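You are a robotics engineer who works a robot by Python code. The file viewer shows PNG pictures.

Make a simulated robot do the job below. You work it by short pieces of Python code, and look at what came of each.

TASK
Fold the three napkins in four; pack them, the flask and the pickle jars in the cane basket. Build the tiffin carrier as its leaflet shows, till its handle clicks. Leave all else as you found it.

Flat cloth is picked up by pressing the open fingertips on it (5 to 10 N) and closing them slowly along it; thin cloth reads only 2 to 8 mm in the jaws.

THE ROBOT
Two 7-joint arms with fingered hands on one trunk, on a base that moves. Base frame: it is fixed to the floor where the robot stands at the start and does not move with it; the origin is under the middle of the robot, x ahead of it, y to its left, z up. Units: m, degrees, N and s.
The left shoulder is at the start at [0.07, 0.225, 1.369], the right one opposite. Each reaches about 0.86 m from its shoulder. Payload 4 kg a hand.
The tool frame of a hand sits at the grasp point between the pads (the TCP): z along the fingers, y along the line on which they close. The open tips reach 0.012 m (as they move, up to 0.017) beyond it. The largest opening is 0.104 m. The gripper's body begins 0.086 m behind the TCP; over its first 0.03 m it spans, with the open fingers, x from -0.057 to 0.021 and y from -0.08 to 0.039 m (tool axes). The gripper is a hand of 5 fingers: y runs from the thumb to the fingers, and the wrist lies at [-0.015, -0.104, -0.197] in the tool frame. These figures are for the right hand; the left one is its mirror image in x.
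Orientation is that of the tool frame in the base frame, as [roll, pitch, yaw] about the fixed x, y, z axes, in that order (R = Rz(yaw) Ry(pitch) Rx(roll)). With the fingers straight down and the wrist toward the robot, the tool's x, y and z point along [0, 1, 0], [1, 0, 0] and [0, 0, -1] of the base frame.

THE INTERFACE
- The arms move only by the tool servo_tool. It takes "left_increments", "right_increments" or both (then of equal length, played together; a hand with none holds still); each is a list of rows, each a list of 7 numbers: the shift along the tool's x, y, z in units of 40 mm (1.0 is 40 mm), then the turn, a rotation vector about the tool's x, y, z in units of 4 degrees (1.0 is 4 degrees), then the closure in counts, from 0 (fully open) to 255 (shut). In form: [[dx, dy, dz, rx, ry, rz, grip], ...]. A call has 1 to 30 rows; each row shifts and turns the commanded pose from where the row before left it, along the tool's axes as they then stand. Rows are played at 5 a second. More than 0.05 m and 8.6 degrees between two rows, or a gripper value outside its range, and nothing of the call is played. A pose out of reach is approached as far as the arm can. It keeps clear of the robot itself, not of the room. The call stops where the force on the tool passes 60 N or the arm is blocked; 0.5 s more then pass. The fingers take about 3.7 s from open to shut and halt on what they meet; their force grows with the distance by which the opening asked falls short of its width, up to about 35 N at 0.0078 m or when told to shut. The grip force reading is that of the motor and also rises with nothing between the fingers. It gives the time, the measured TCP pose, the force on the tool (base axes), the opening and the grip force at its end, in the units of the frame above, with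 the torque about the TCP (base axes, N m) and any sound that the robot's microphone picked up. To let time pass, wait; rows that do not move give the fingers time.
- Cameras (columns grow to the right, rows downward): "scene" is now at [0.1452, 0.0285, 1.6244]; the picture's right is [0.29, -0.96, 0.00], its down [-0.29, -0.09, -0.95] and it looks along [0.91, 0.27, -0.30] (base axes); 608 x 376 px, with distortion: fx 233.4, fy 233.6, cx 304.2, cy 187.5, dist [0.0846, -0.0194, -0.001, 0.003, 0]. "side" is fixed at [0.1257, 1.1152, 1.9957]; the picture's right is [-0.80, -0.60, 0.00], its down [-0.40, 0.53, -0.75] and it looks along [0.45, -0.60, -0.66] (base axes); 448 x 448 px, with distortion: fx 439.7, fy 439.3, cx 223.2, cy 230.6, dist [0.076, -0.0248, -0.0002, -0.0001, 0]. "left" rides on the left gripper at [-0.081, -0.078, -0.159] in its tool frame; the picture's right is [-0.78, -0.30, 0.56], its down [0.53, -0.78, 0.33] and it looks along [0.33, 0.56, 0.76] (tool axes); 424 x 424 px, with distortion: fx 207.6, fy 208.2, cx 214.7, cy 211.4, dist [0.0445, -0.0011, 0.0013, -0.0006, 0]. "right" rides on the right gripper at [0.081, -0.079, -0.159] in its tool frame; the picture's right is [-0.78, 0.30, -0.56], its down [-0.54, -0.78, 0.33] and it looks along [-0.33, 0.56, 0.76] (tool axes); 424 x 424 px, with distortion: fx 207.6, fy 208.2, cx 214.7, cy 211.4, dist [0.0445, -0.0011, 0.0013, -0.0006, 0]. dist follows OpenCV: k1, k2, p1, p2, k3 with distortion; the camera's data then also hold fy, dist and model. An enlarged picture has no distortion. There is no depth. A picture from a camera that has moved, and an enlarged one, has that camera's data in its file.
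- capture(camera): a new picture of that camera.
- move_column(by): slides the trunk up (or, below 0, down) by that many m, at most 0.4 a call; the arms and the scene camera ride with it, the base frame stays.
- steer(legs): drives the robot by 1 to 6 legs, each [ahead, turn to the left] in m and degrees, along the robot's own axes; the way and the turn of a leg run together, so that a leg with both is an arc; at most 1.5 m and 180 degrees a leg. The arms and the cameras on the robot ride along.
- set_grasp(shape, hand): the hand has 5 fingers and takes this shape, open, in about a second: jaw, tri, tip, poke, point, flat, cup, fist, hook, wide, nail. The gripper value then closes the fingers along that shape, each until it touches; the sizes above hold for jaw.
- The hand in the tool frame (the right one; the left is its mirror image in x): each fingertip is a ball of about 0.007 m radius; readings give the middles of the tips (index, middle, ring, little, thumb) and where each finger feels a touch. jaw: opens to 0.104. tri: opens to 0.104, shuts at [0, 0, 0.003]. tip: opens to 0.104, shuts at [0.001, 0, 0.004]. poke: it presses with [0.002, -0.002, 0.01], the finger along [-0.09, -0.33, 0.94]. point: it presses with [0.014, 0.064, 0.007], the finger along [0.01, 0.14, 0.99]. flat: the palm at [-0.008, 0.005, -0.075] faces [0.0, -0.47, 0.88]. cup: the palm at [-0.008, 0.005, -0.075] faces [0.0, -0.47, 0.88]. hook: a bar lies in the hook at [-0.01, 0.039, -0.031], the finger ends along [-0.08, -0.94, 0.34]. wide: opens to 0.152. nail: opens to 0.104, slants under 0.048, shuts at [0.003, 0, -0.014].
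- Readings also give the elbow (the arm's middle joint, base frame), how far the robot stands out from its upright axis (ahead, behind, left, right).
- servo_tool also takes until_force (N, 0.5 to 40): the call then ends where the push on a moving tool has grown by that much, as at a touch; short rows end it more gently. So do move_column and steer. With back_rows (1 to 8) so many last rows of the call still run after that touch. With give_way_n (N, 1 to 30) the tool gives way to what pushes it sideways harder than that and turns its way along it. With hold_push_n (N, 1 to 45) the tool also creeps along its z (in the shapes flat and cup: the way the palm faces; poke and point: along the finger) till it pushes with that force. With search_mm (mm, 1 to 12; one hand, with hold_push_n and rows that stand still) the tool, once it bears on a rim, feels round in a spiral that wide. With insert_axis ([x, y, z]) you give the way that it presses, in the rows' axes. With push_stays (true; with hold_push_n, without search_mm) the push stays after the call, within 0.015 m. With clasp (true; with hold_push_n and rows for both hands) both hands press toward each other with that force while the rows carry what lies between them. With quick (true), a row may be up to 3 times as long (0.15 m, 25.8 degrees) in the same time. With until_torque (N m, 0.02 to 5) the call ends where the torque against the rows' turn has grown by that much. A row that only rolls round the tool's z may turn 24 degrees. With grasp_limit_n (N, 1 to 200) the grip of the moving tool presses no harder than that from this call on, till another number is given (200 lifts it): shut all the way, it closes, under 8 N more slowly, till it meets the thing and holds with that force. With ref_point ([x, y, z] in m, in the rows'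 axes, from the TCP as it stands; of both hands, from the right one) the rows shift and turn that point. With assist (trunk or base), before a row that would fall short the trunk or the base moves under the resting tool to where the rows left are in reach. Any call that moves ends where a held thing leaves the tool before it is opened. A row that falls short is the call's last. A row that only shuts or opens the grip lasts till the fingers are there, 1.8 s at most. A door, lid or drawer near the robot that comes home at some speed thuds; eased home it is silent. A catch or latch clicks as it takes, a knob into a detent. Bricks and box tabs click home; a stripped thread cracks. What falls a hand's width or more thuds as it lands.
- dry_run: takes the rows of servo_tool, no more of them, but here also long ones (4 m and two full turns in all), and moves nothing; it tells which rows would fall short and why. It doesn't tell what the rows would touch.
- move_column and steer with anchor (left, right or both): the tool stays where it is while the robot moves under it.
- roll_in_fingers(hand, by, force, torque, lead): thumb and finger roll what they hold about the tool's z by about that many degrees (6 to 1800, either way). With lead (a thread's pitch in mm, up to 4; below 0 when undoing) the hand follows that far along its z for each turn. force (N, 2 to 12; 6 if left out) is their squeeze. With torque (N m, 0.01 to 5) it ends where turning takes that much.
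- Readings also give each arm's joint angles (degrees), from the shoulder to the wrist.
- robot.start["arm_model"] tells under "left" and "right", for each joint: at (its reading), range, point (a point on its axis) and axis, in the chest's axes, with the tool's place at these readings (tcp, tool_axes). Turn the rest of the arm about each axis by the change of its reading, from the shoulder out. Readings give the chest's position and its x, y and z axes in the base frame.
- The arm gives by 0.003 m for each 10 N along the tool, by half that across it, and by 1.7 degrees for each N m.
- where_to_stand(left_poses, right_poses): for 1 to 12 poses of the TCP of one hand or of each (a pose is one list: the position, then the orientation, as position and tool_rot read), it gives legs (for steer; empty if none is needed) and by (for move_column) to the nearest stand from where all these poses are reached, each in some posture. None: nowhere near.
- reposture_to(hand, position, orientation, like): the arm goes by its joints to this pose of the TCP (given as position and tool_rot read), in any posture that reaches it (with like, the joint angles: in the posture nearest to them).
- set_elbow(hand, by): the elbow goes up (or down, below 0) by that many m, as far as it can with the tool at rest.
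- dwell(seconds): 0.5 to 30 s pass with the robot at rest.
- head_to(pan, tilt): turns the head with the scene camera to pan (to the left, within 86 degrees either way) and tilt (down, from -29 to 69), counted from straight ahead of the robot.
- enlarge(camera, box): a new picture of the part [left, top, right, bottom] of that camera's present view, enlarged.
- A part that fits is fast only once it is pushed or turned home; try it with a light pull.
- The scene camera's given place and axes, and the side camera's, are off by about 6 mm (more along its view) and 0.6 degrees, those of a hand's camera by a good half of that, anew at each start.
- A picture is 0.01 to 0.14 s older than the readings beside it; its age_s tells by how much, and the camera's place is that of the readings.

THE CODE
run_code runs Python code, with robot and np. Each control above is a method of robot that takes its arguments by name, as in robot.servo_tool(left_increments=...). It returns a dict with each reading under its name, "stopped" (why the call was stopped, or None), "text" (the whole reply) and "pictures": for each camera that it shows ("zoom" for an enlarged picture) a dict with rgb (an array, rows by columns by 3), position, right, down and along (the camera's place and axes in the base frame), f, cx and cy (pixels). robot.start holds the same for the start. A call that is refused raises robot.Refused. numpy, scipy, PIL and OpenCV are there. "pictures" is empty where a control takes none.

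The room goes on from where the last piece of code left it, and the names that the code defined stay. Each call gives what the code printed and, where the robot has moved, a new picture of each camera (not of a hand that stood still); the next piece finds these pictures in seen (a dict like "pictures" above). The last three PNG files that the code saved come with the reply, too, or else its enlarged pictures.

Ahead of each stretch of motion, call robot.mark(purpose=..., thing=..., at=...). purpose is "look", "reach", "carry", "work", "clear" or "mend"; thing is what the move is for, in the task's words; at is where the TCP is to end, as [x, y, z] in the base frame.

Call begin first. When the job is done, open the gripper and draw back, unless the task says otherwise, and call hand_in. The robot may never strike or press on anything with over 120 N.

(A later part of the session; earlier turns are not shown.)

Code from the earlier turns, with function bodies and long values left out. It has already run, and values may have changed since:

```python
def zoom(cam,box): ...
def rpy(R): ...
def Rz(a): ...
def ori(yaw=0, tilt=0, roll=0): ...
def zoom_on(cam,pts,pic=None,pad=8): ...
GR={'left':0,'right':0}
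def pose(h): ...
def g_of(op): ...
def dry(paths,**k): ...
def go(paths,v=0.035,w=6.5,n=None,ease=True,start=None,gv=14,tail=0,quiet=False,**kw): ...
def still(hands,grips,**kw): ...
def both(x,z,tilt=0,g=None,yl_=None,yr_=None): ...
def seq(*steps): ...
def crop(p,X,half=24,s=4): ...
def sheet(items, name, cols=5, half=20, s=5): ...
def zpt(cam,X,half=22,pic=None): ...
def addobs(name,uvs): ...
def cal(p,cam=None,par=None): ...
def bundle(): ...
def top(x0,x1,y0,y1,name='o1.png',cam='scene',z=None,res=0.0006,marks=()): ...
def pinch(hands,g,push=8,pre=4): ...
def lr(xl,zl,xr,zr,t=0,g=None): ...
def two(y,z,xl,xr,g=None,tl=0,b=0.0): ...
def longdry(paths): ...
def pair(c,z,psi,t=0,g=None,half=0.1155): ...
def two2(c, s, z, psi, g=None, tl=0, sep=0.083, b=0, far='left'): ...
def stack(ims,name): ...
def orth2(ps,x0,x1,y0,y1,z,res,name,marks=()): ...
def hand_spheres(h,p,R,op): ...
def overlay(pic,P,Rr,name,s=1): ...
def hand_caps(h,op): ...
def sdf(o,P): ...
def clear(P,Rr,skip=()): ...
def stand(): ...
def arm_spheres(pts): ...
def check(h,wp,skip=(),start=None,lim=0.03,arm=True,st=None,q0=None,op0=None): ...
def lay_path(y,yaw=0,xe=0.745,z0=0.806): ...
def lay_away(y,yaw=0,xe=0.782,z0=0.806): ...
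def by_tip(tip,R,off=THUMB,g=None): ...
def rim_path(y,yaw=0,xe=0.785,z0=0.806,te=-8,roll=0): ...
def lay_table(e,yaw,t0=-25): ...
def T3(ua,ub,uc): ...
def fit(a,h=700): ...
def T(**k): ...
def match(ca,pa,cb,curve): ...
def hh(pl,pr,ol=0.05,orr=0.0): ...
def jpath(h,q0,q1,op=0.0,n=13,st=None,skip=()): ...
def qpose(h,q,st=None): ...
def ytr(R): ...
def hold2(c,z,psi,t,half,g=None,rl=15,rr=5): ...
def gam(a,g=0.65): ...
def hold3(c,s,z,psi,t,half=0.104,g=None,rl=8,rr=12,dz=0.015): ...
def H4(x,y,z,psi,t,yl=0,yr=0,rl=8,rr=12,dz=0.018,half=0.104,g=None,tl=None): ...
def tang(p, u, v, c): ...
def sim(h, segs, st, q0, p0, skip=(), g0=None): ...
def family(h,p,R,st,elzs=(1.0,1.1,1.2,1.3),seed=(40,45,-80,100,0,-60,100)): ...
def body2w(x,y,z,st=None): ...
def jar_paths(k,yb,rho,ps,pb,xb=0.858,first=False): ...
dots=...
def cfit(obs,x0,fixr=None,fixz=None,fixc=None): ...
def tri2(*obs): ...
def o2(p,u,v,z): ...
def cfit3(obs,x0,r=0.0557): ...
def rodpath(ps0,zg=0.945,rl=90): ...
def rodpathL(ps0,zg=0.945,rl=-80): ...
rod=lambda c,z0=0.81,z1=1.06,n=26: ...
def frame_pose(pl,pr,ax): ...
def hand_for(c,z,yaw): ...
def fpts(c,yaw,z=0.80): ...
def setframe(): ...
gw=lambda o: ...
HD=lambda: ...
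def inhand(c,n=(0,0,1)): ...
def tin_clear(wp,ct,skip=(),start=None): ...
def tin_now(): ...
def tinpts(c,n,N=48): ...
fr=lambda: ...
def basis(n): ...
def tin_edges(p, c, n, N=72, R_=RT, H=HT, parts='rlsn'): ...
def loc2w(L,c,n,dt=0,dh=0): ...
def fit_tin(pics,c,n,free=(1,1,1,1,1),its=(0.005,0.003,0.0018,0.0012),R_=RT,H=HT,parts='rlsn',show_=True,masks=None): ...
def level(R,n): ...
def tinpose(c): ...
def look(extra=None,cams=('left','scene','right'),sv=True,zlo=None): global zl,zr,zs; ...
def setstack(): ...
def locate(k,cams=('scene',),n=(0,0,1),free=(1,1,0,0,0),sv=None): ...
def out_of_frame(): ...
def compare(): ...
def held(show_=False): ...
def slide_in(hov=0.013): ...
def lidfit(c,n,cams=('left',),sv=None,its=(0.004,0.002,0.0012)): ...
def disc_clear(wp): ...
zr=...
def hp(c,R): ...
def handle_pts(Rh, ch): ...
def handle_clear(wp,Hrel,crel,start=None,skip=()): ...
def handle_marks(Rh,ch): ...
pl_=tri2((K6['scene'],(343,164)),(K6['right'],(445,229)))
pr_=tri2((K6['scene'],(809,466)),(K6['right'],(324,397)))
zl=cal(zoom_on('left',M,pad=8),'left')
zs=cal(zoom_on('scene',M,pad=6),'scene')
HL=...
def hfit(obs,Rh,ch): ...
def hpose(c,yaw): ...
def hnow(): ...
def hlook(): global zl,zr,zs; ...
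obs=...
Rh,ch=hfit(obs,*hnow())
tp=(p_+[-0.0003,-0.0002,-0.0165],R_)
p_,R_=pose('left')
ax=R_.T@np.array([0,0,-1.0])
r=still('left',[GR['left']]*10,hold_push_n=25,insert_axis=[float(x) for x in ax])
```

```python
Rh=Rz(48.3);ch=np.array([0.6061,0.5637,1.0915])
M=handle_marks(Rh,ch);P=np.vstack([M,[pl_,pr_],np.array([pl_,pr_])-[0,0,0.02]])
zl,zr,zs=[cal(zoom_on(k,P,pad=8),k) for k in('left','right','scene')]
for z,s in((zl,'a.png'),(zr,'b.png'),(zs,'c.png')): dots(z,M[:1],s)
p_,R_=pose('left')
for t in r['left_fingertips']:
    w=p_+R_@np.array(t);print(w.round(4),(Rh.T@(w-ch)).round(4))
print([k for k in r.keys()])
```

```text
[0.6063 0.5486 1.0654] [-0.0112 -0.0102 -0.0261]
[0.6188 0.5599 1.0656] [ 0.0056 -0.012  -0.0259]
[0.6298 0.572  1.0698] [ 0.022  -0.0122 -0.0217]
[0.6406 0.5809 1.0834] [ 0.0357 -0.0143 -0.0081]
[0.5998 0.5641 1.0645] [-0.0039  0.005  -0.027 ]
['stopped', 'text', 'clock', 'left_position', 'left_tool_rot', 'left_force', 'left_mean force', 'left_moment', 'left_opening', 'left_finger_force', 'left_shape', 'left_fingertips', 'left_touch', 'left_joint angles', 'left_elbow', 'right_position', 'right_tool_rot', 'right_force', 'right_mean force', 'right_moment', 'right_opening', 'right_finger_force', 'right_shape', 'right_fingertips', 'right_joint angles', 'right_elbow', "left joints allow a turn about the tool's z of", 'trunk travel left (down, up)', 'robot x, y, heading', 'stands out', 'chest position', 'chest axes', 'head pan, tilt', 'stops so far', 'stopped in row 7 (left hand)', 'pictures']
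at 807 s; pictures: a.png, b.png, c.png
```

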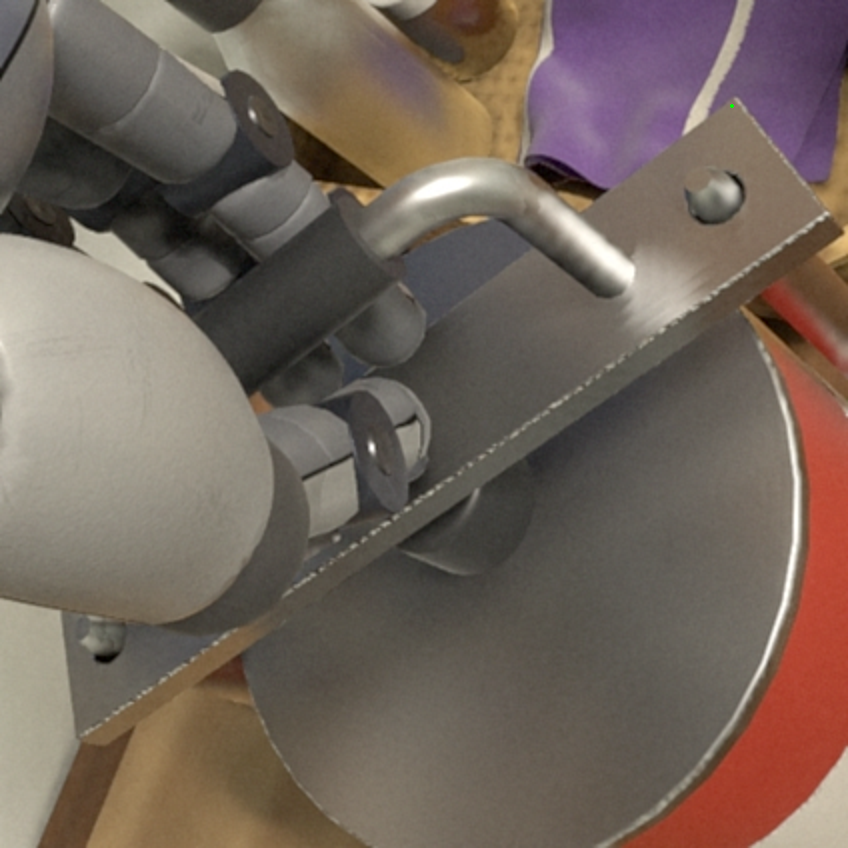

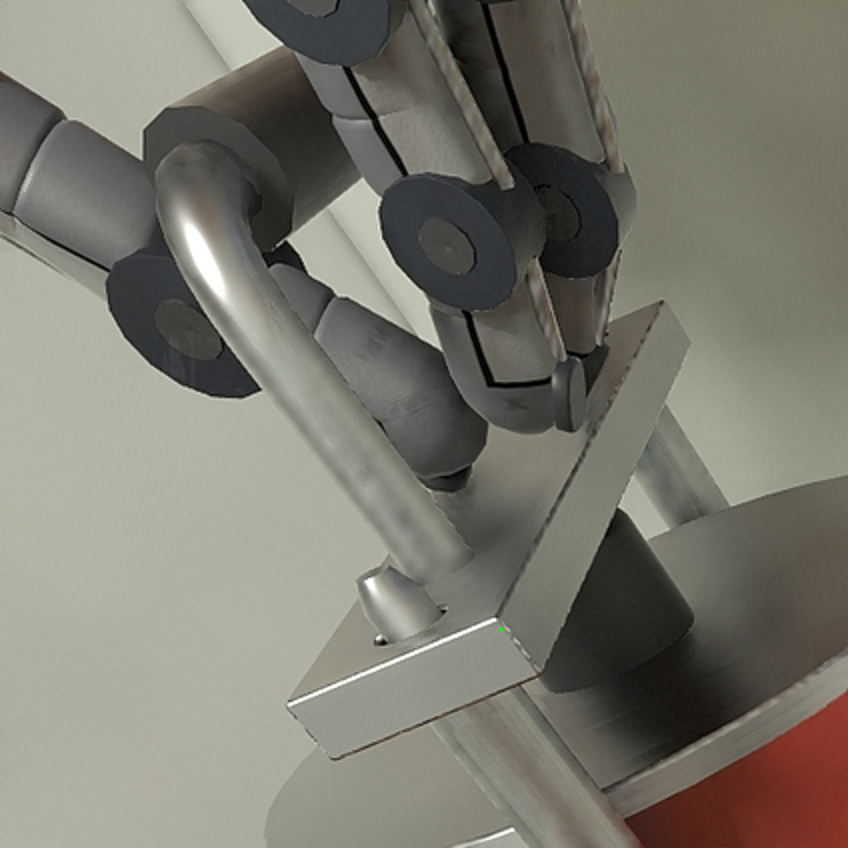

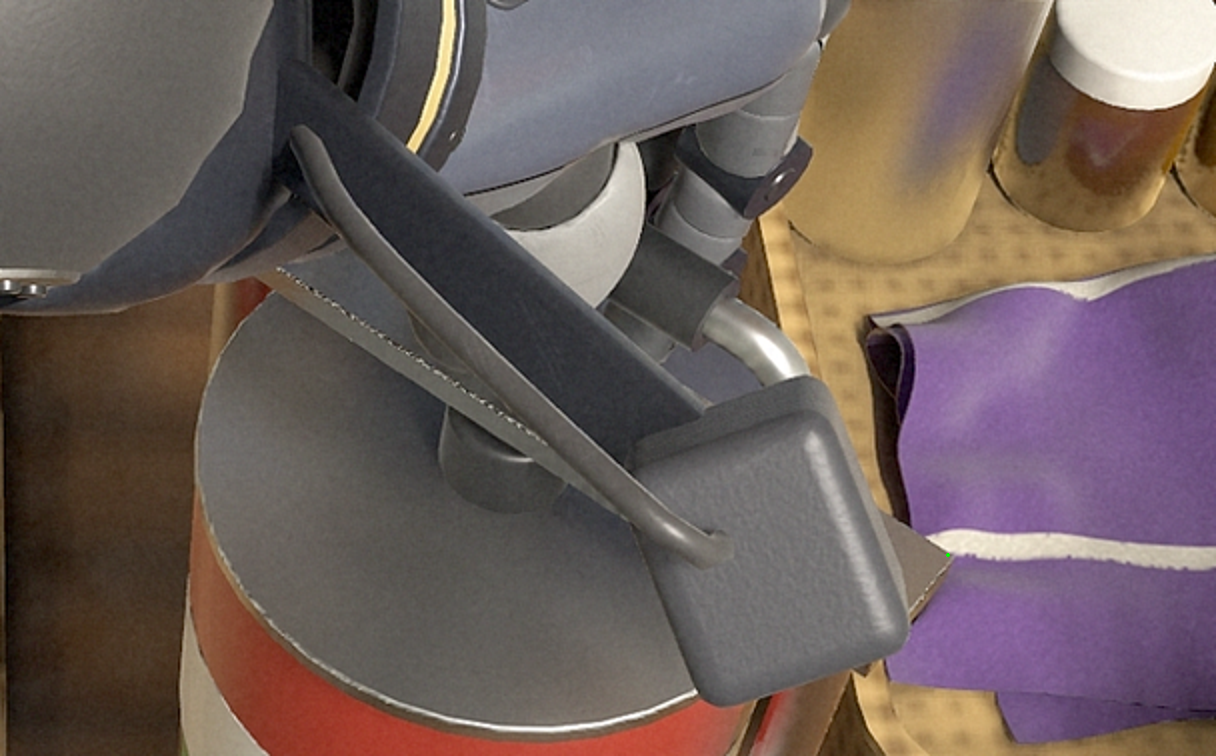

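```python
p_,R_=pose('left');ax=R_.T@np.array([0,0,-1.0])
robot.mark(purpose='work',thing='handle',at=[float(x) for x in p_-[0,0,0.003]])
r=still('left',[GR['left']]*8,hold_push_n=25,insert_axis=[float(x) for x in ax])
print([l for l in r['text'].split('\n') if not l.startswith(('right_','chest','head','robot x','stands','trunk'))])
zl,zr,zs=[cal(zoom_on(k,P,pad=8),k) for k in('left','right','scene')]
for z,s in((zl,'a.png'),(zr,'b.png')): dots(z,M[:1],s)
```

```text
t 809.1 stopped: None | base [0.1669, 0.6622, -0.7] chest z 1.2726
  left [0.6035, 0.5597, 1.0666] [169.9, -1.7, 43.1] F [2.8, 1.5, 23.7] M [0.04, 0.57, -0.15] open 0.0062 gf 0.0 q [70.6, 18.3, -77.5, 119.7, 39.4, -75.0, 51.2] el [0.544, 0.968, 1.171]
  * left_mean force [0.76, 2.46, 22.0]
  * left_touch [None, None, None, None, [-0.0034, -0.0101, 0.011]]
  * right_mean force [-3.0, 1.71, -2.59]
  * left joints allow a turn about the tool's z of [210.0, -120.0]
  * heard snap
  * stops so far 2
['clock: 809.1', 'left_position: [0.6035, 0.5597, 1.0666]', 'left_tool_rot: [169.9, -1.7, 43.1]', 'left_force: [2.8, 1.5, 23.7]', 'left_mean force: [0.76, 2.46, 22.0]', 'left_moment: [0.04, 0.57, -0.15]', 'left_opening: 0.0062', 'left_finger_force: 0.0', 'left_shape: wide', 'left_fingertips: [[-0.0058, 0.0091, 0.0037], [0.0111, 0.0094, 0.004], [0.0275, 0.0087, 0.0002], [0.0418, 0.0118, -0.0127], [0.0009, -0.0082, 0.0015]]', 'left_touch: [-, -, -, -, [-0.0034, -0.0101, 0.011]]', 'left_joint angles: [70.6, 18.3, -77.5, 119.7, 39.4, -75.0, 51.2]', 'left_elbow: [0.544, 0.968, 1.171]', "left joints allow a turn about the tool's z of: [210.0, -120.0]", 'heard: snap', 'stops so far: 2']
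at 809 s; pictures: scene, side, a.png, b.png
```

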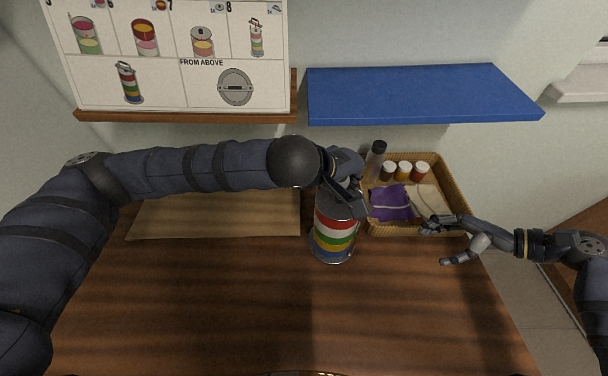

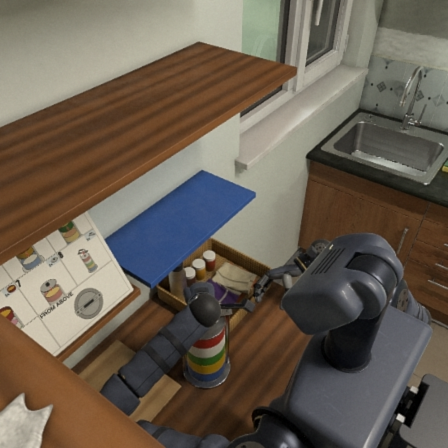

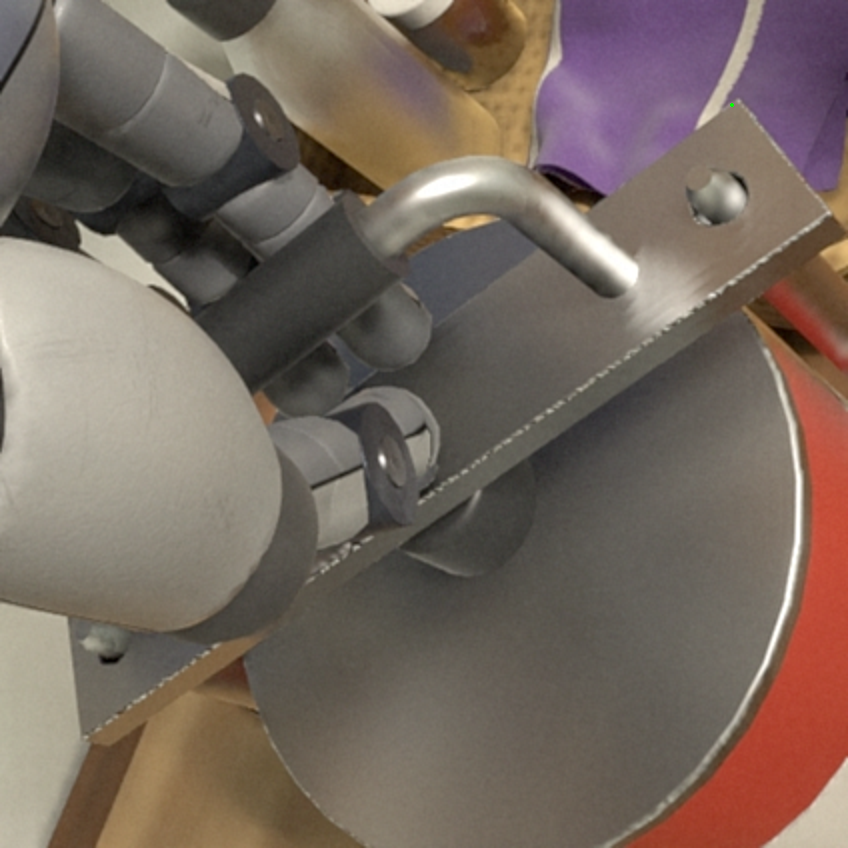

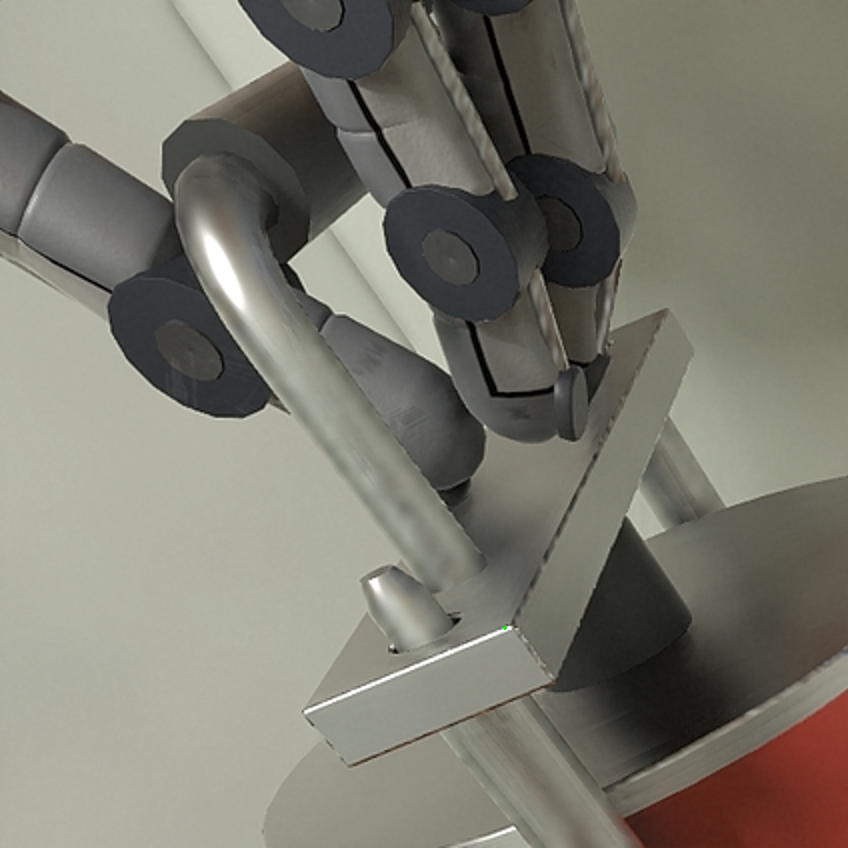

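```python
p_,R_=pose('left')
robot.mark(purpose='work',thing='handle',at=[float(x) for x in p_+[0,0,0.021]])
r=go({'left':[(p_+[0,0,0.011],R_)]},v=0.004,ease=False)
p2,_=pose('left')
r=go({'left':[(np.r_[p2[:2],1.0885],R_)]},v=0.0015,ease=False,until_force=5)
print([l for l in r['text'].split('\n') if l.startswith(('heard','left_force','left_touch','left_fing'))])
zl,zr,zs=[cal(zoom_on(k,P,pad=8),k) for k in('left','right','scene')]
for z,s in((zl,'a.png'),(zr,'b.png')): dots(z,M[:1],s)
```

```text
t 810.2 stopped: None | base [0.1669, 0.6622, -0.7] chest z 1.2725
  left [0.6043, 0.559, 1.0693] [170.4, -1.7, 43.2] F [4.1, -2.7, 8.4] M [0.07, 0.31, -0.02] open 0.0036 gf 0.0 q [71.0, 18.0, -77.0, 119.6, 40.2, -75.8, 51.1] el [0.545, 0.966, 1.172]
  * left_touch [None, None, None, None, [-0.0037, -0.0167, 0.0133]]
  * left joints allow a turn about the tool's z of [210.0, -120.0]
  * stops so far 2
t 813.4 stopped: None | base [0.1669, 0.6622, -0.7] chest z 1.2726
  left [0.6029, 0.5598, 1.0845] [170.2, -1.7, 43.1] F [0.2, -1.4, -0.9] M [-0.08, 0.14, -0.09] open 0.0034 gf 0.2 q [72.3, 17.7, -75.5, 120.3, 42.0, -77.3, 51.0] el [0.548, 0.965, 1.18]
  * left_touch [[-0.0067, 0.0072, -0.0042], None, [0.0275, 0.004, -0.0031], None, [0.0006, -0.0052, -0.0034]]
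  * left joints allow a turn about the tool's z of [210.0, -120.0]
  * stops so far 2
['left_force: [0.2, -1.4, -0.9]', 'left_finger_force: 0.2', 'left_fingertips: [[-0.0065, 0.01, 0.0047], [0.0111, 0.0094, 0.004], [0.0286, 0.0096, 0.0005], [0.0418, 0.0118, -0.0127], [0.0004, -0.0103, 0.0034]]', 'left_touch: [[-0.0067, 0.0072, -0.0042], -, [0.0275, 0.004, -0.0031], -, [0.0006, -0.0052, -0.0034]]']
at 813 s; pictures: scene, left, side, a.png, b.png
```

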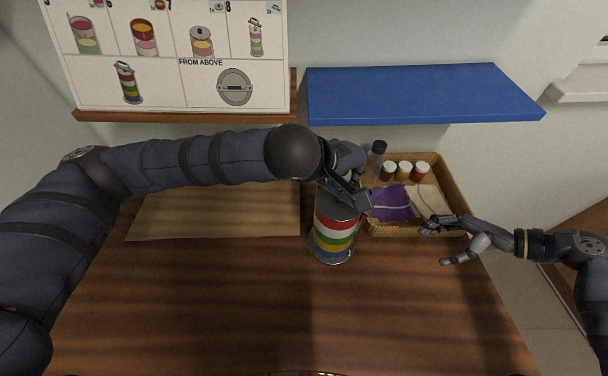

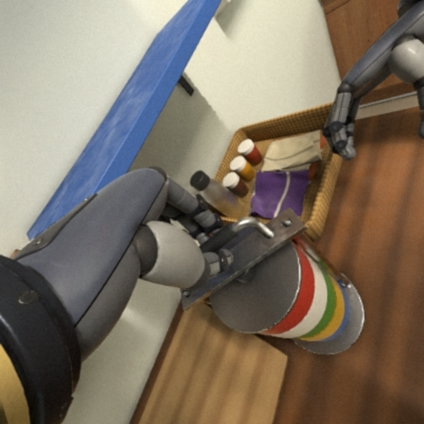

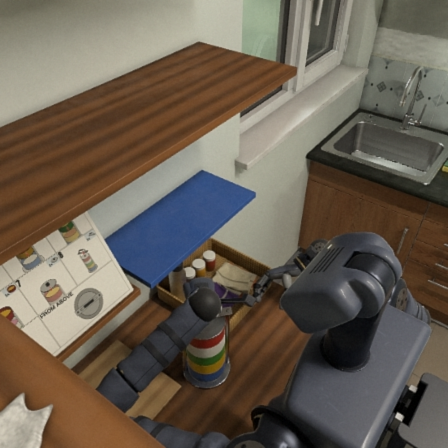

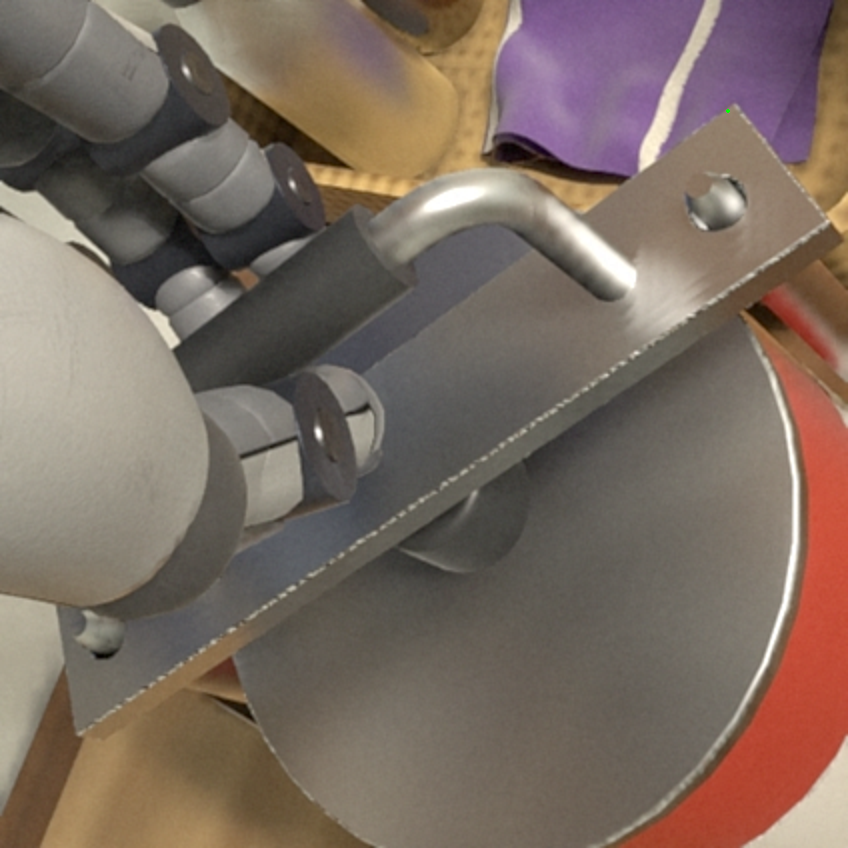

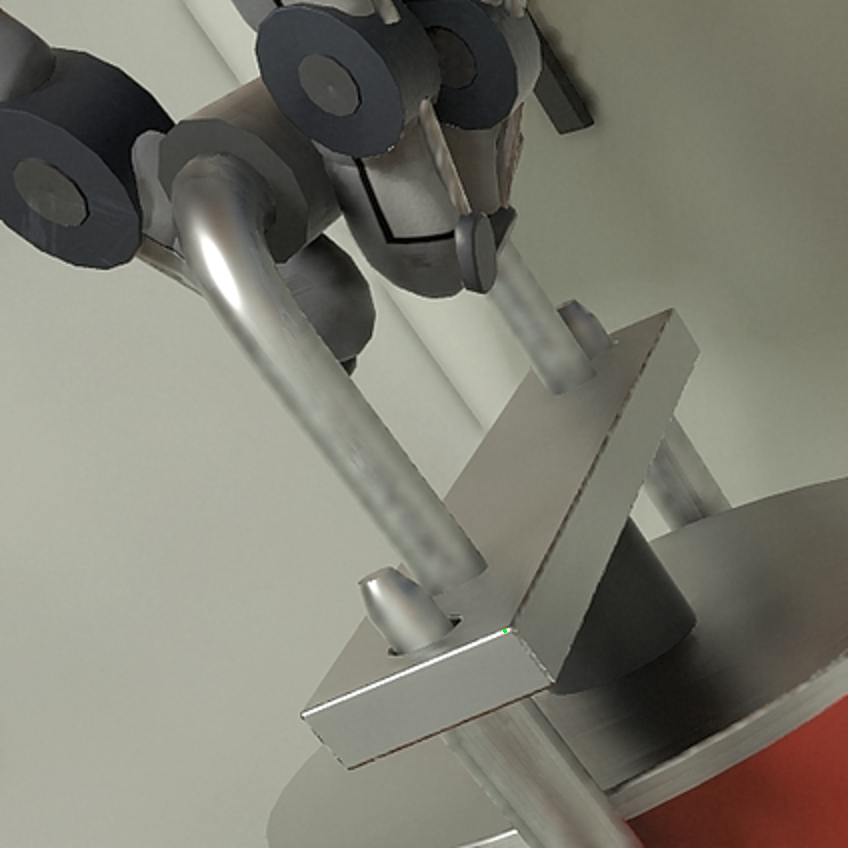

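```python
p_,R_=pose('left')
robot.mark(purpose='work',thing='handle',at=[float(x) for x in p_+[0,0,0.005]])
r=go({'left':[(p_+[0,0,0.005],R_)]},v=0.00125,ease=False,until_force=5.5,tail=2)
print([l for l in r['text'].split('\n') if l.startswith(('heard','left_force','left_mean','left_touch','left_fing'))])
zl,zr,zs=[cal(zoom_on(k,P,pad=8),k) for k in('left','right','scene')]
for z,s in((zl,'a.png'),(zr,'b.png')): dots(z,M[:1],s)
```

```text
t 815.6 stopped: stopped in row 6 (left hand): the force on the tool changed by as much as was asked; the commanded pose now lies on the row's line, as far along as the tool got | base [0.1668, 0.6622, -0.7] chest z 1.2726
  left [0.6031, 0.5594, 1.0878] [170.2, -1.7, 43.2] F [1.0, -0.5, -3.1] M [-0.22, 0.13, -0.13] open 0.0017 gf 0.0 q [72.6, 17.5, -75.2, 120.3, 42.4, -77.6, 51.0] el [0.548, 0.9641, 1.182]
  * left_mean force [1.01, -0.97, -5.96]
  * left_touch [[-0.007, 0.0067, -0.0002], [0.0099, 0.0038, 0.0005], [0.027, 0.0031, -0.0003], None, [0.0001, -0.0067, -0.0007]]
  * right_mean force [-0.54, 1.8, -1.37]
  * left joints allow a turn about the tool's z of [210.0, -120.0]
  * stops so far 2
  * stopped in row 6 (left hand) the force on the tool changed by as much as was asked; the commanded pose now lies on the row's line, as far along as the tool got
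['left_force: [1.0, -0.5, -3.1]', 'left_mean force: [1.01, -0.97, -5.96]', 'left_finger_force: 0.0', 'left_fingertips: [[-0.0065, 0.01, 0.0047], [0.0111, 0.0094, 0.004], [0.0286, 0.0096, 0.0005], [0.0418, 0.0118, -0.0127], [0.0002, -0.0113, 0.004]]', 'left_touch: [[-0.007, 0.0067, -0.0002], [0.0099, 0.0038, 0.0005], [0.027, 0.0031, -0.0003], -, [0.0001, -0.0067, -0.0007]]']
at 816 s; pictures: scene, left, side, a.png, b.png
```

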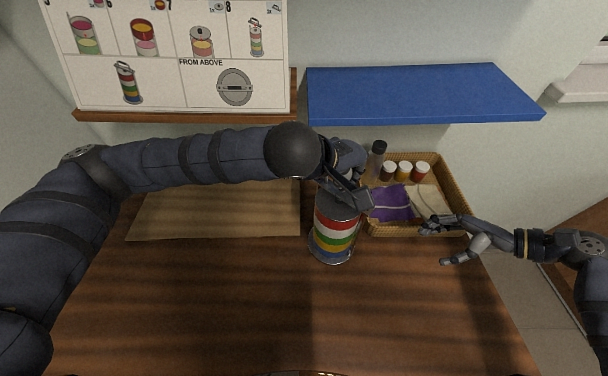

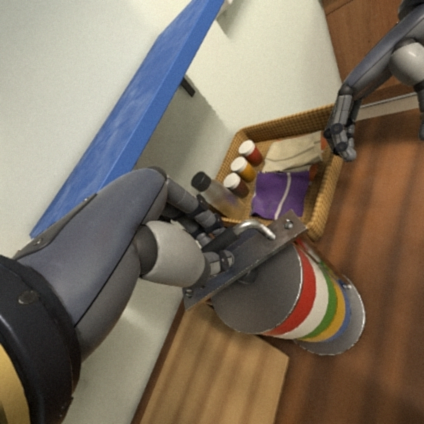

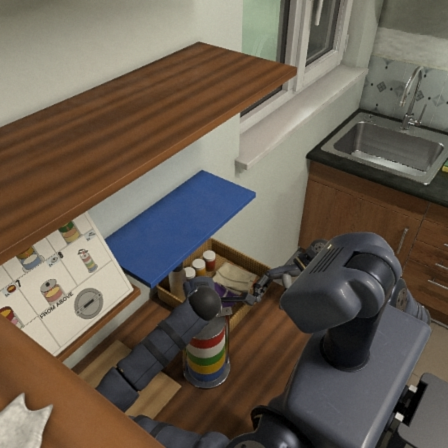

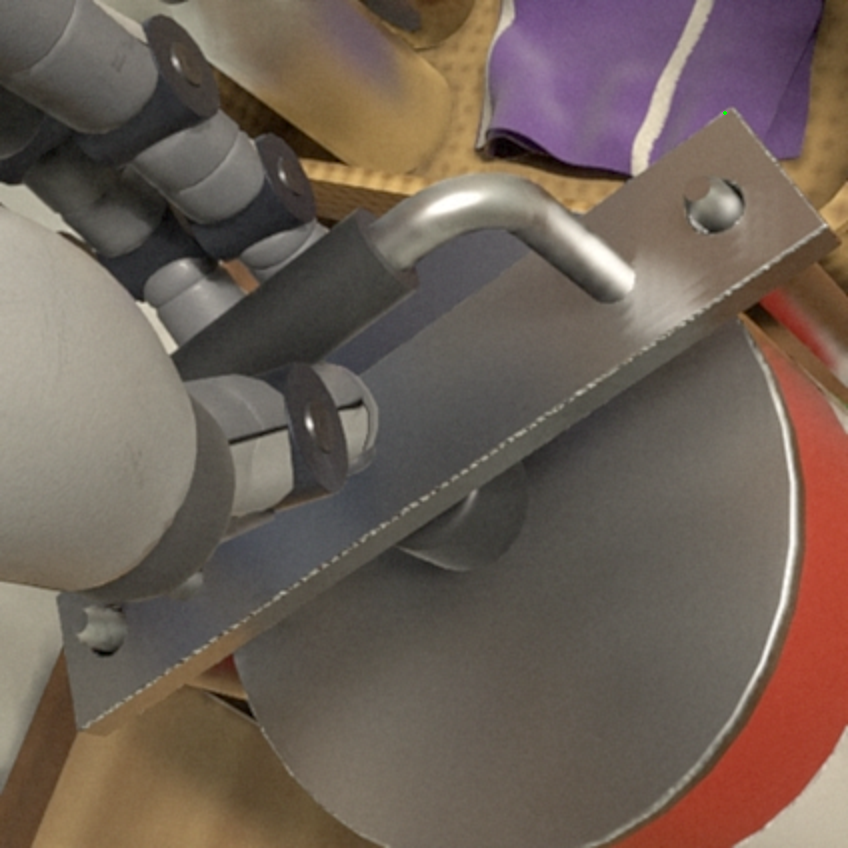

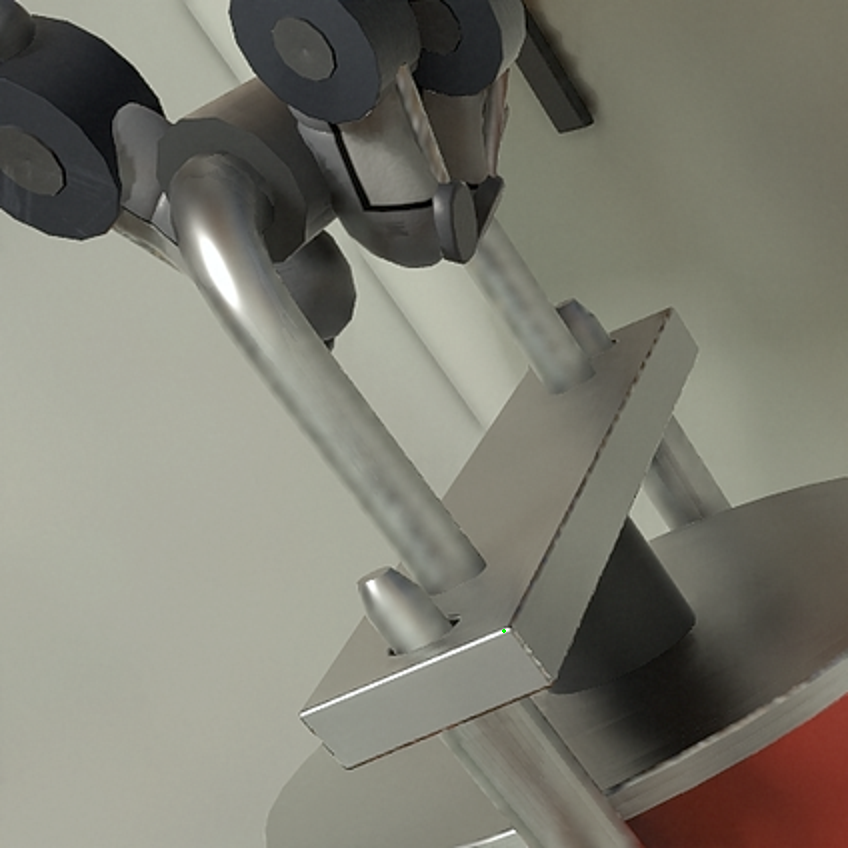

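```python
p_,R_=pose('left')
wp=[(p_+[0,0,0.035],R_,gw(0.045)),(np.array([0.56,0.66,1.14]),R_,gw(0.05)),(np.array([0.48,0.84,1.06]),ori(-10,0,-40),gw(0.05))]
print(np.round(rpy(ori(-10,0,-40)),1))
try: print(check('left',wp))
except Exception as e: print('err',e)
```

```text
[180.  40.  80.]
{} ik miss 0.0222 q [ 31. 101. -58. 143. 100. -14.  29.]
None
at 816 s; pictures: none, as the robot has not moved
```

```python
p_,R_=pose('left');pr,Rr_=pose('right')
for end,Re in (((0.52,0.78,1.12),R_),((0.50,0.80,1.10),Rz(15)@R_),((0.52,0.80,1.10),Rz(20)@R_)):
    wp=[(p_+[0,0,0.035],R_,gw(0.045)),(np.array([0.575,0.63,1.14]),R_,gw(0.05)),(np.array(end),Re,gw(0.05))]
    check('left',wp,lim=0.08)
wr=[(pr+[-0.01,-0.005,0.005],Rr_),(pr+[-0.03,-0.02,0.02],Rr_),(np.array([0.46,0.29,0.99]),Rr_)]
check('right',wr,lim=0.08)
print(GR,gw(0.045))
```

```text
{'blue': (0.045, [0.603, 0.56, 1.123]), 'rodL': (0.042, [0.603, 0.559, 1.09]), 'rodR': (0.048, [0.603, 0.559, 1.09]), 'stack': (0.048, [0.603, 0.559, 1.09]), 'knob': (0.031, [0.603, 0.559, 1.09])} ik miss 0.0211 q [ 63.  63. -51. 143.  77. -69.  29.]
{'blue': (0.045, [0.603, 0.56, 1.123]), 'rodL': (0.042, [0.603, 0.559, 1.09]), 'rodR': (0.048, [0.603, 0.559, 1.09]), 'stack': (0.048, [0.603, 0.559, 1.09]), 'knob': (0.031, [0.603, 0.559, 1.09])} ik miss 0.0428 q [ 58.  61. -47. 143.  72. -80.  41.]
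{'blue': (0.045, [0.603, 0.559, 1.123]), 'rodL': (0.042, [0.603, 0.559, 1.09]), 'rodR': (0.048, [0.603, 0.559, 1.09]), 'stack': (0.048, [0.603, 0.559, 1.09]), 'knob': (0.031, [0.603, 0.559, 1.09])} ik miss 0.0372 q [ 61.  57. -50. 143.  66. -85.  48.]
{'bkF': (0.073, [0.523, 0.344, 0.952])} ik miss 0.0 q [-31.  39.  43. 107. 109. -87. -11.]
{'left': 248.0, 'right': 107.0} 179.50657894736844
at 816 s; pictures: none, as the robot has not moved
```

```python
for end,Re in (((0.58,0.77,1.06),R_),((0.56,0.80,1.02),R_),((0.55,0.80,1.0),Rz(15)@R_)):
    wp=[(p_+[0,0,0.033],R_,gw(0.045)),(np.array([0.592,0.69,1.125]),R_,gw(0.05)),(np.array(end),Re,gw(0.05))]
    check('left',wp,lim=0.09)
```

```text
{'blue': (0.044, [0.603, 0.559, 1.121]), 'leafshelf': (0.058, [0.597, 0.639, 1.124]), 'leaflet': (0.07, [0.594, 0.675, 1.125]), 'rodL': (0.043, [0.603, 0.559, 1.091]), 'rodR': (0.048, [0.603, 0.559, 1.091]), 'stack': (0.049, [0.603, 0.559, 1.091]), 'knob': (0.032, [0.603, 0.559, 1.091])} ik miss 0.0 q [ 60.  62. -66. 140.  54. -58.  33.]
{'blue': (0.044, [0.603, 0.559, 1.121]), 'leafshelf': (0.058, [0.598, 0.636, 1.124]), 'leaflet': (0.07, [0.594, 0.672, 1.125]), 'rodL': (0.043, [0.603, 0.559, 1.091]), 'rodR': (0.048, [0.603, 0.559, 1.091]), 'stack': (0.049, [0.603, 0.559, 1.091]), 'knob': (0.032, [0.603, 0.559, 1.091]), 'arm:wallL': (0.087, [0.56, 0.8, 1.02])} ik miss 0.0 q [ 53.  71. -69. 142.  48. -49.  31.]
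{'blue': (0.044, [0.603, 0.56, 1.121]), 'leafshelf': (0.056, [0.597, 0.648, 1.125]), 'leaflet': (0.071, [0.593, 0.682, 1.125]), 'rodL': (0.043, [0.603, 0.559, 1.091]), 'rodR': (0.048, [0.603, 0.559, 1.091]), 'stack': (0.049, [0.603, 0.559, 1.091]), 'knob': (0.032, [0.603, 0.559, 1.091])} ik miss 0.0135 q [ 45.  66. -66. 143.  32. -60.  49.]
at 816 s; pictures: none, as the robot has not moved
```

```python
robot.mark(purpose='clear',thing='handle',at=[0.58,0.77,1.06])
wp=[(p_+[0,0,-0.001],R_,gw(0.035)),(p_+[0,0,0.038],R_,gw(0.045)),(np.array([0.592,0.69,1.128]),R_,gw(0.05)),(np.array([0.58,0.77,1.06]),R_,gw(0.05))]
wr=[(pr,Rr_),(pr+[-0.012,-0.01,0.007],Rr_),(pr+[-0.045,-0.037,0.027],Rr_),(np.array([0.46,0.29,0.99]),Rr_)]
r=go({'left':wp,'right':wr},v=0.025,gv=12)
print([l for l in r['text'].split('\n') if l.startswith(('heard',))])
```

```text
t 820.5 stopped: None | base [0.1668, 0.6622, -0.7] chest z 1.2711
  left [0.5792, 0.77, 1.0605] [170.1, -1.7, 43.1] F [0.7, 0.0, 0.3] M [0.05, 0.11, 0.08] open 0.0484 gf 0.0 q [58.8, 62.0, -64.0, 140.3, 54.4, -59.1, 32.4] el [0.394, 1.168, 1.19]
  right [0.4593, 0.2899, 0.9905] [179.7, -52.2, 105.4] F [-1.2, 1.2, -1.9] M [0.07, -0.13, -0.28] open 0.0596 gf 0.0 q [-31.0, 39.3, 42.9, 107.6, 109.3, -87.3, -10.8] el [0.116, 0.219, 1.052]
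  * left joints allow a turn about the tool's z of [220.0, -10.0]
  * right joints allow a turn about the tool's z of [200.0, -100.0]
  * stops so far 2
[]
at 820 s; pictures: scene, right, left, side
```

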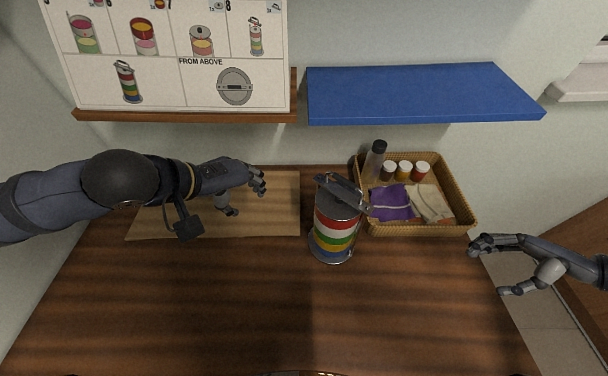

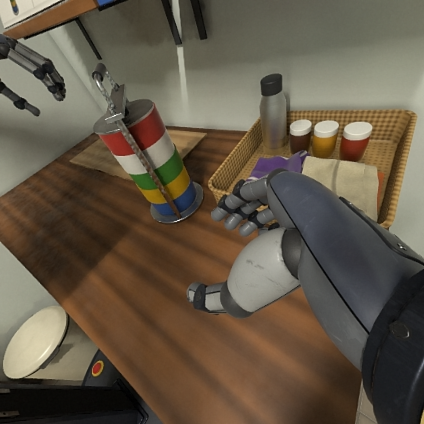

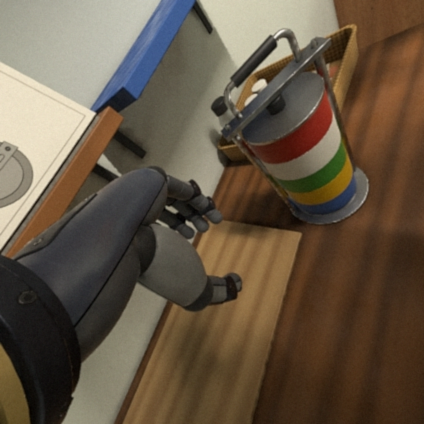

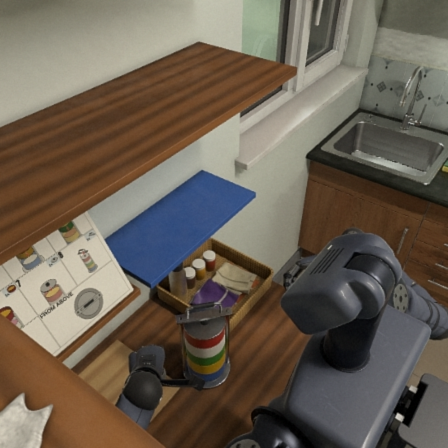

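```python
from PIL import Image
z1=zoom('scene',(350,130,490,245));z2=zoom('left',(205,15,385,230));z3=zoom('scene',(50,0,300,120))
for z,s in((z1,'a.png'),(z2,'b.png'),(z3,'c.png')): Image.fromarray(np.asarray(z['rgb']).astype(np.uint8)).resize((z['rgb'].shape[1]*2,z['rgb'].shape[0]*2),Image.LANCZOS).save(s)
```

```text
at 820 s; pictures: a.png, b.png, c.png
```

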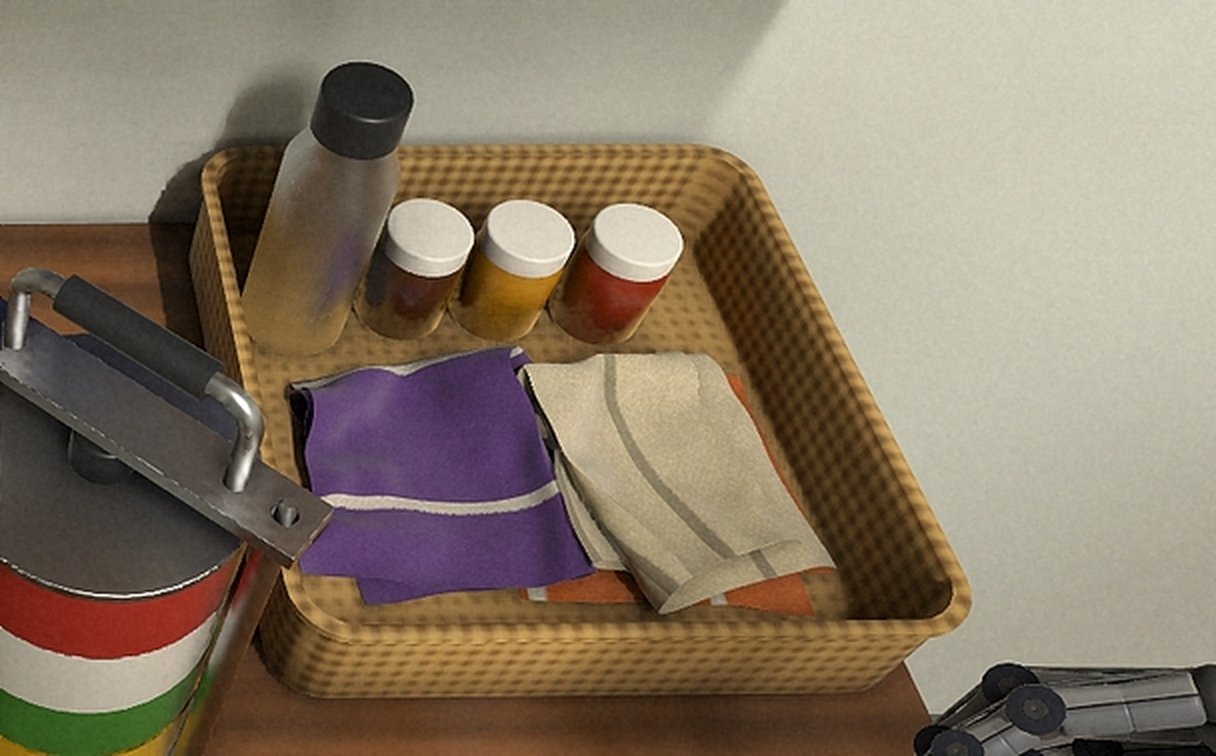

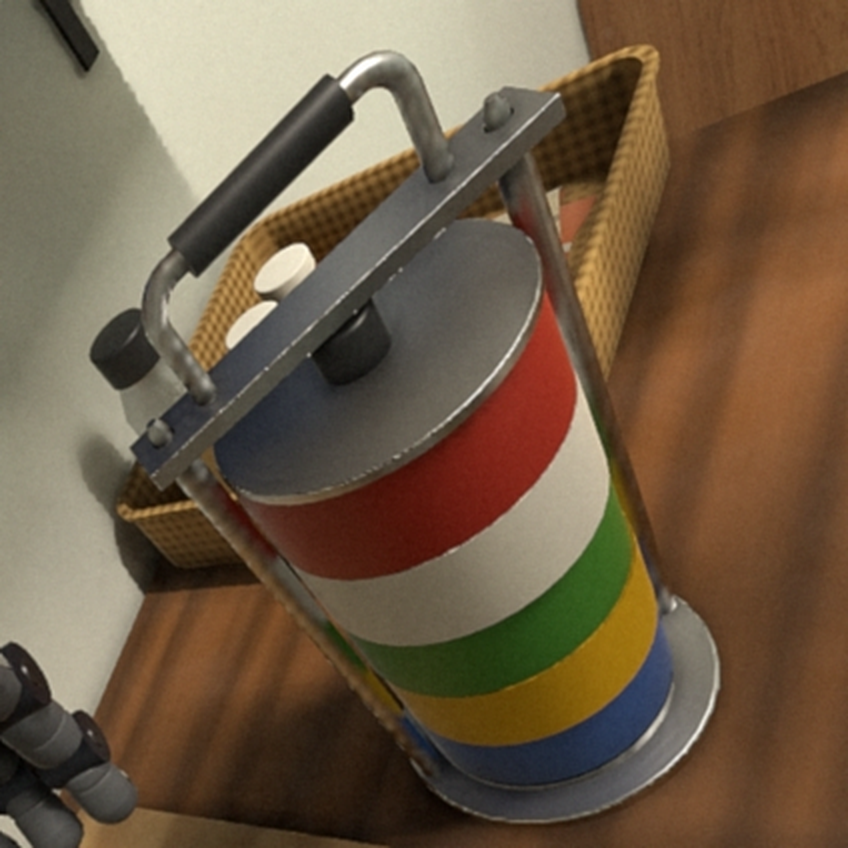

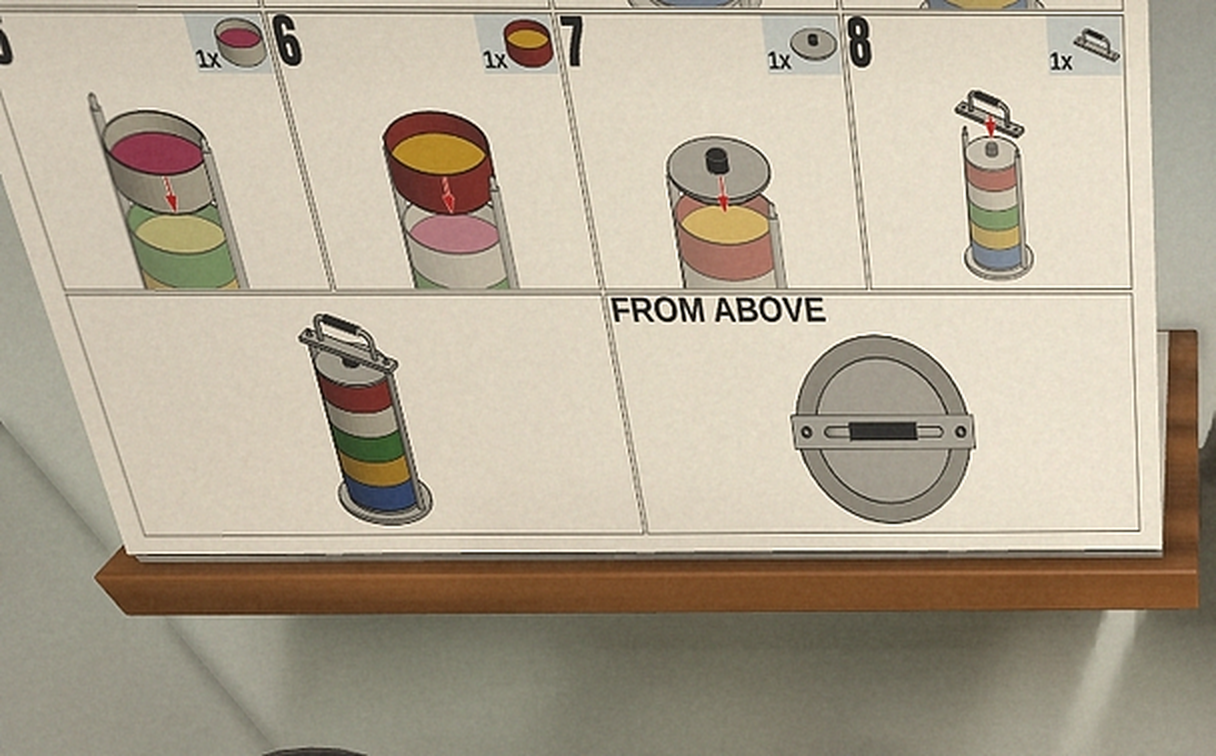

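Request:
hand_in()

```text
Handed in.
```

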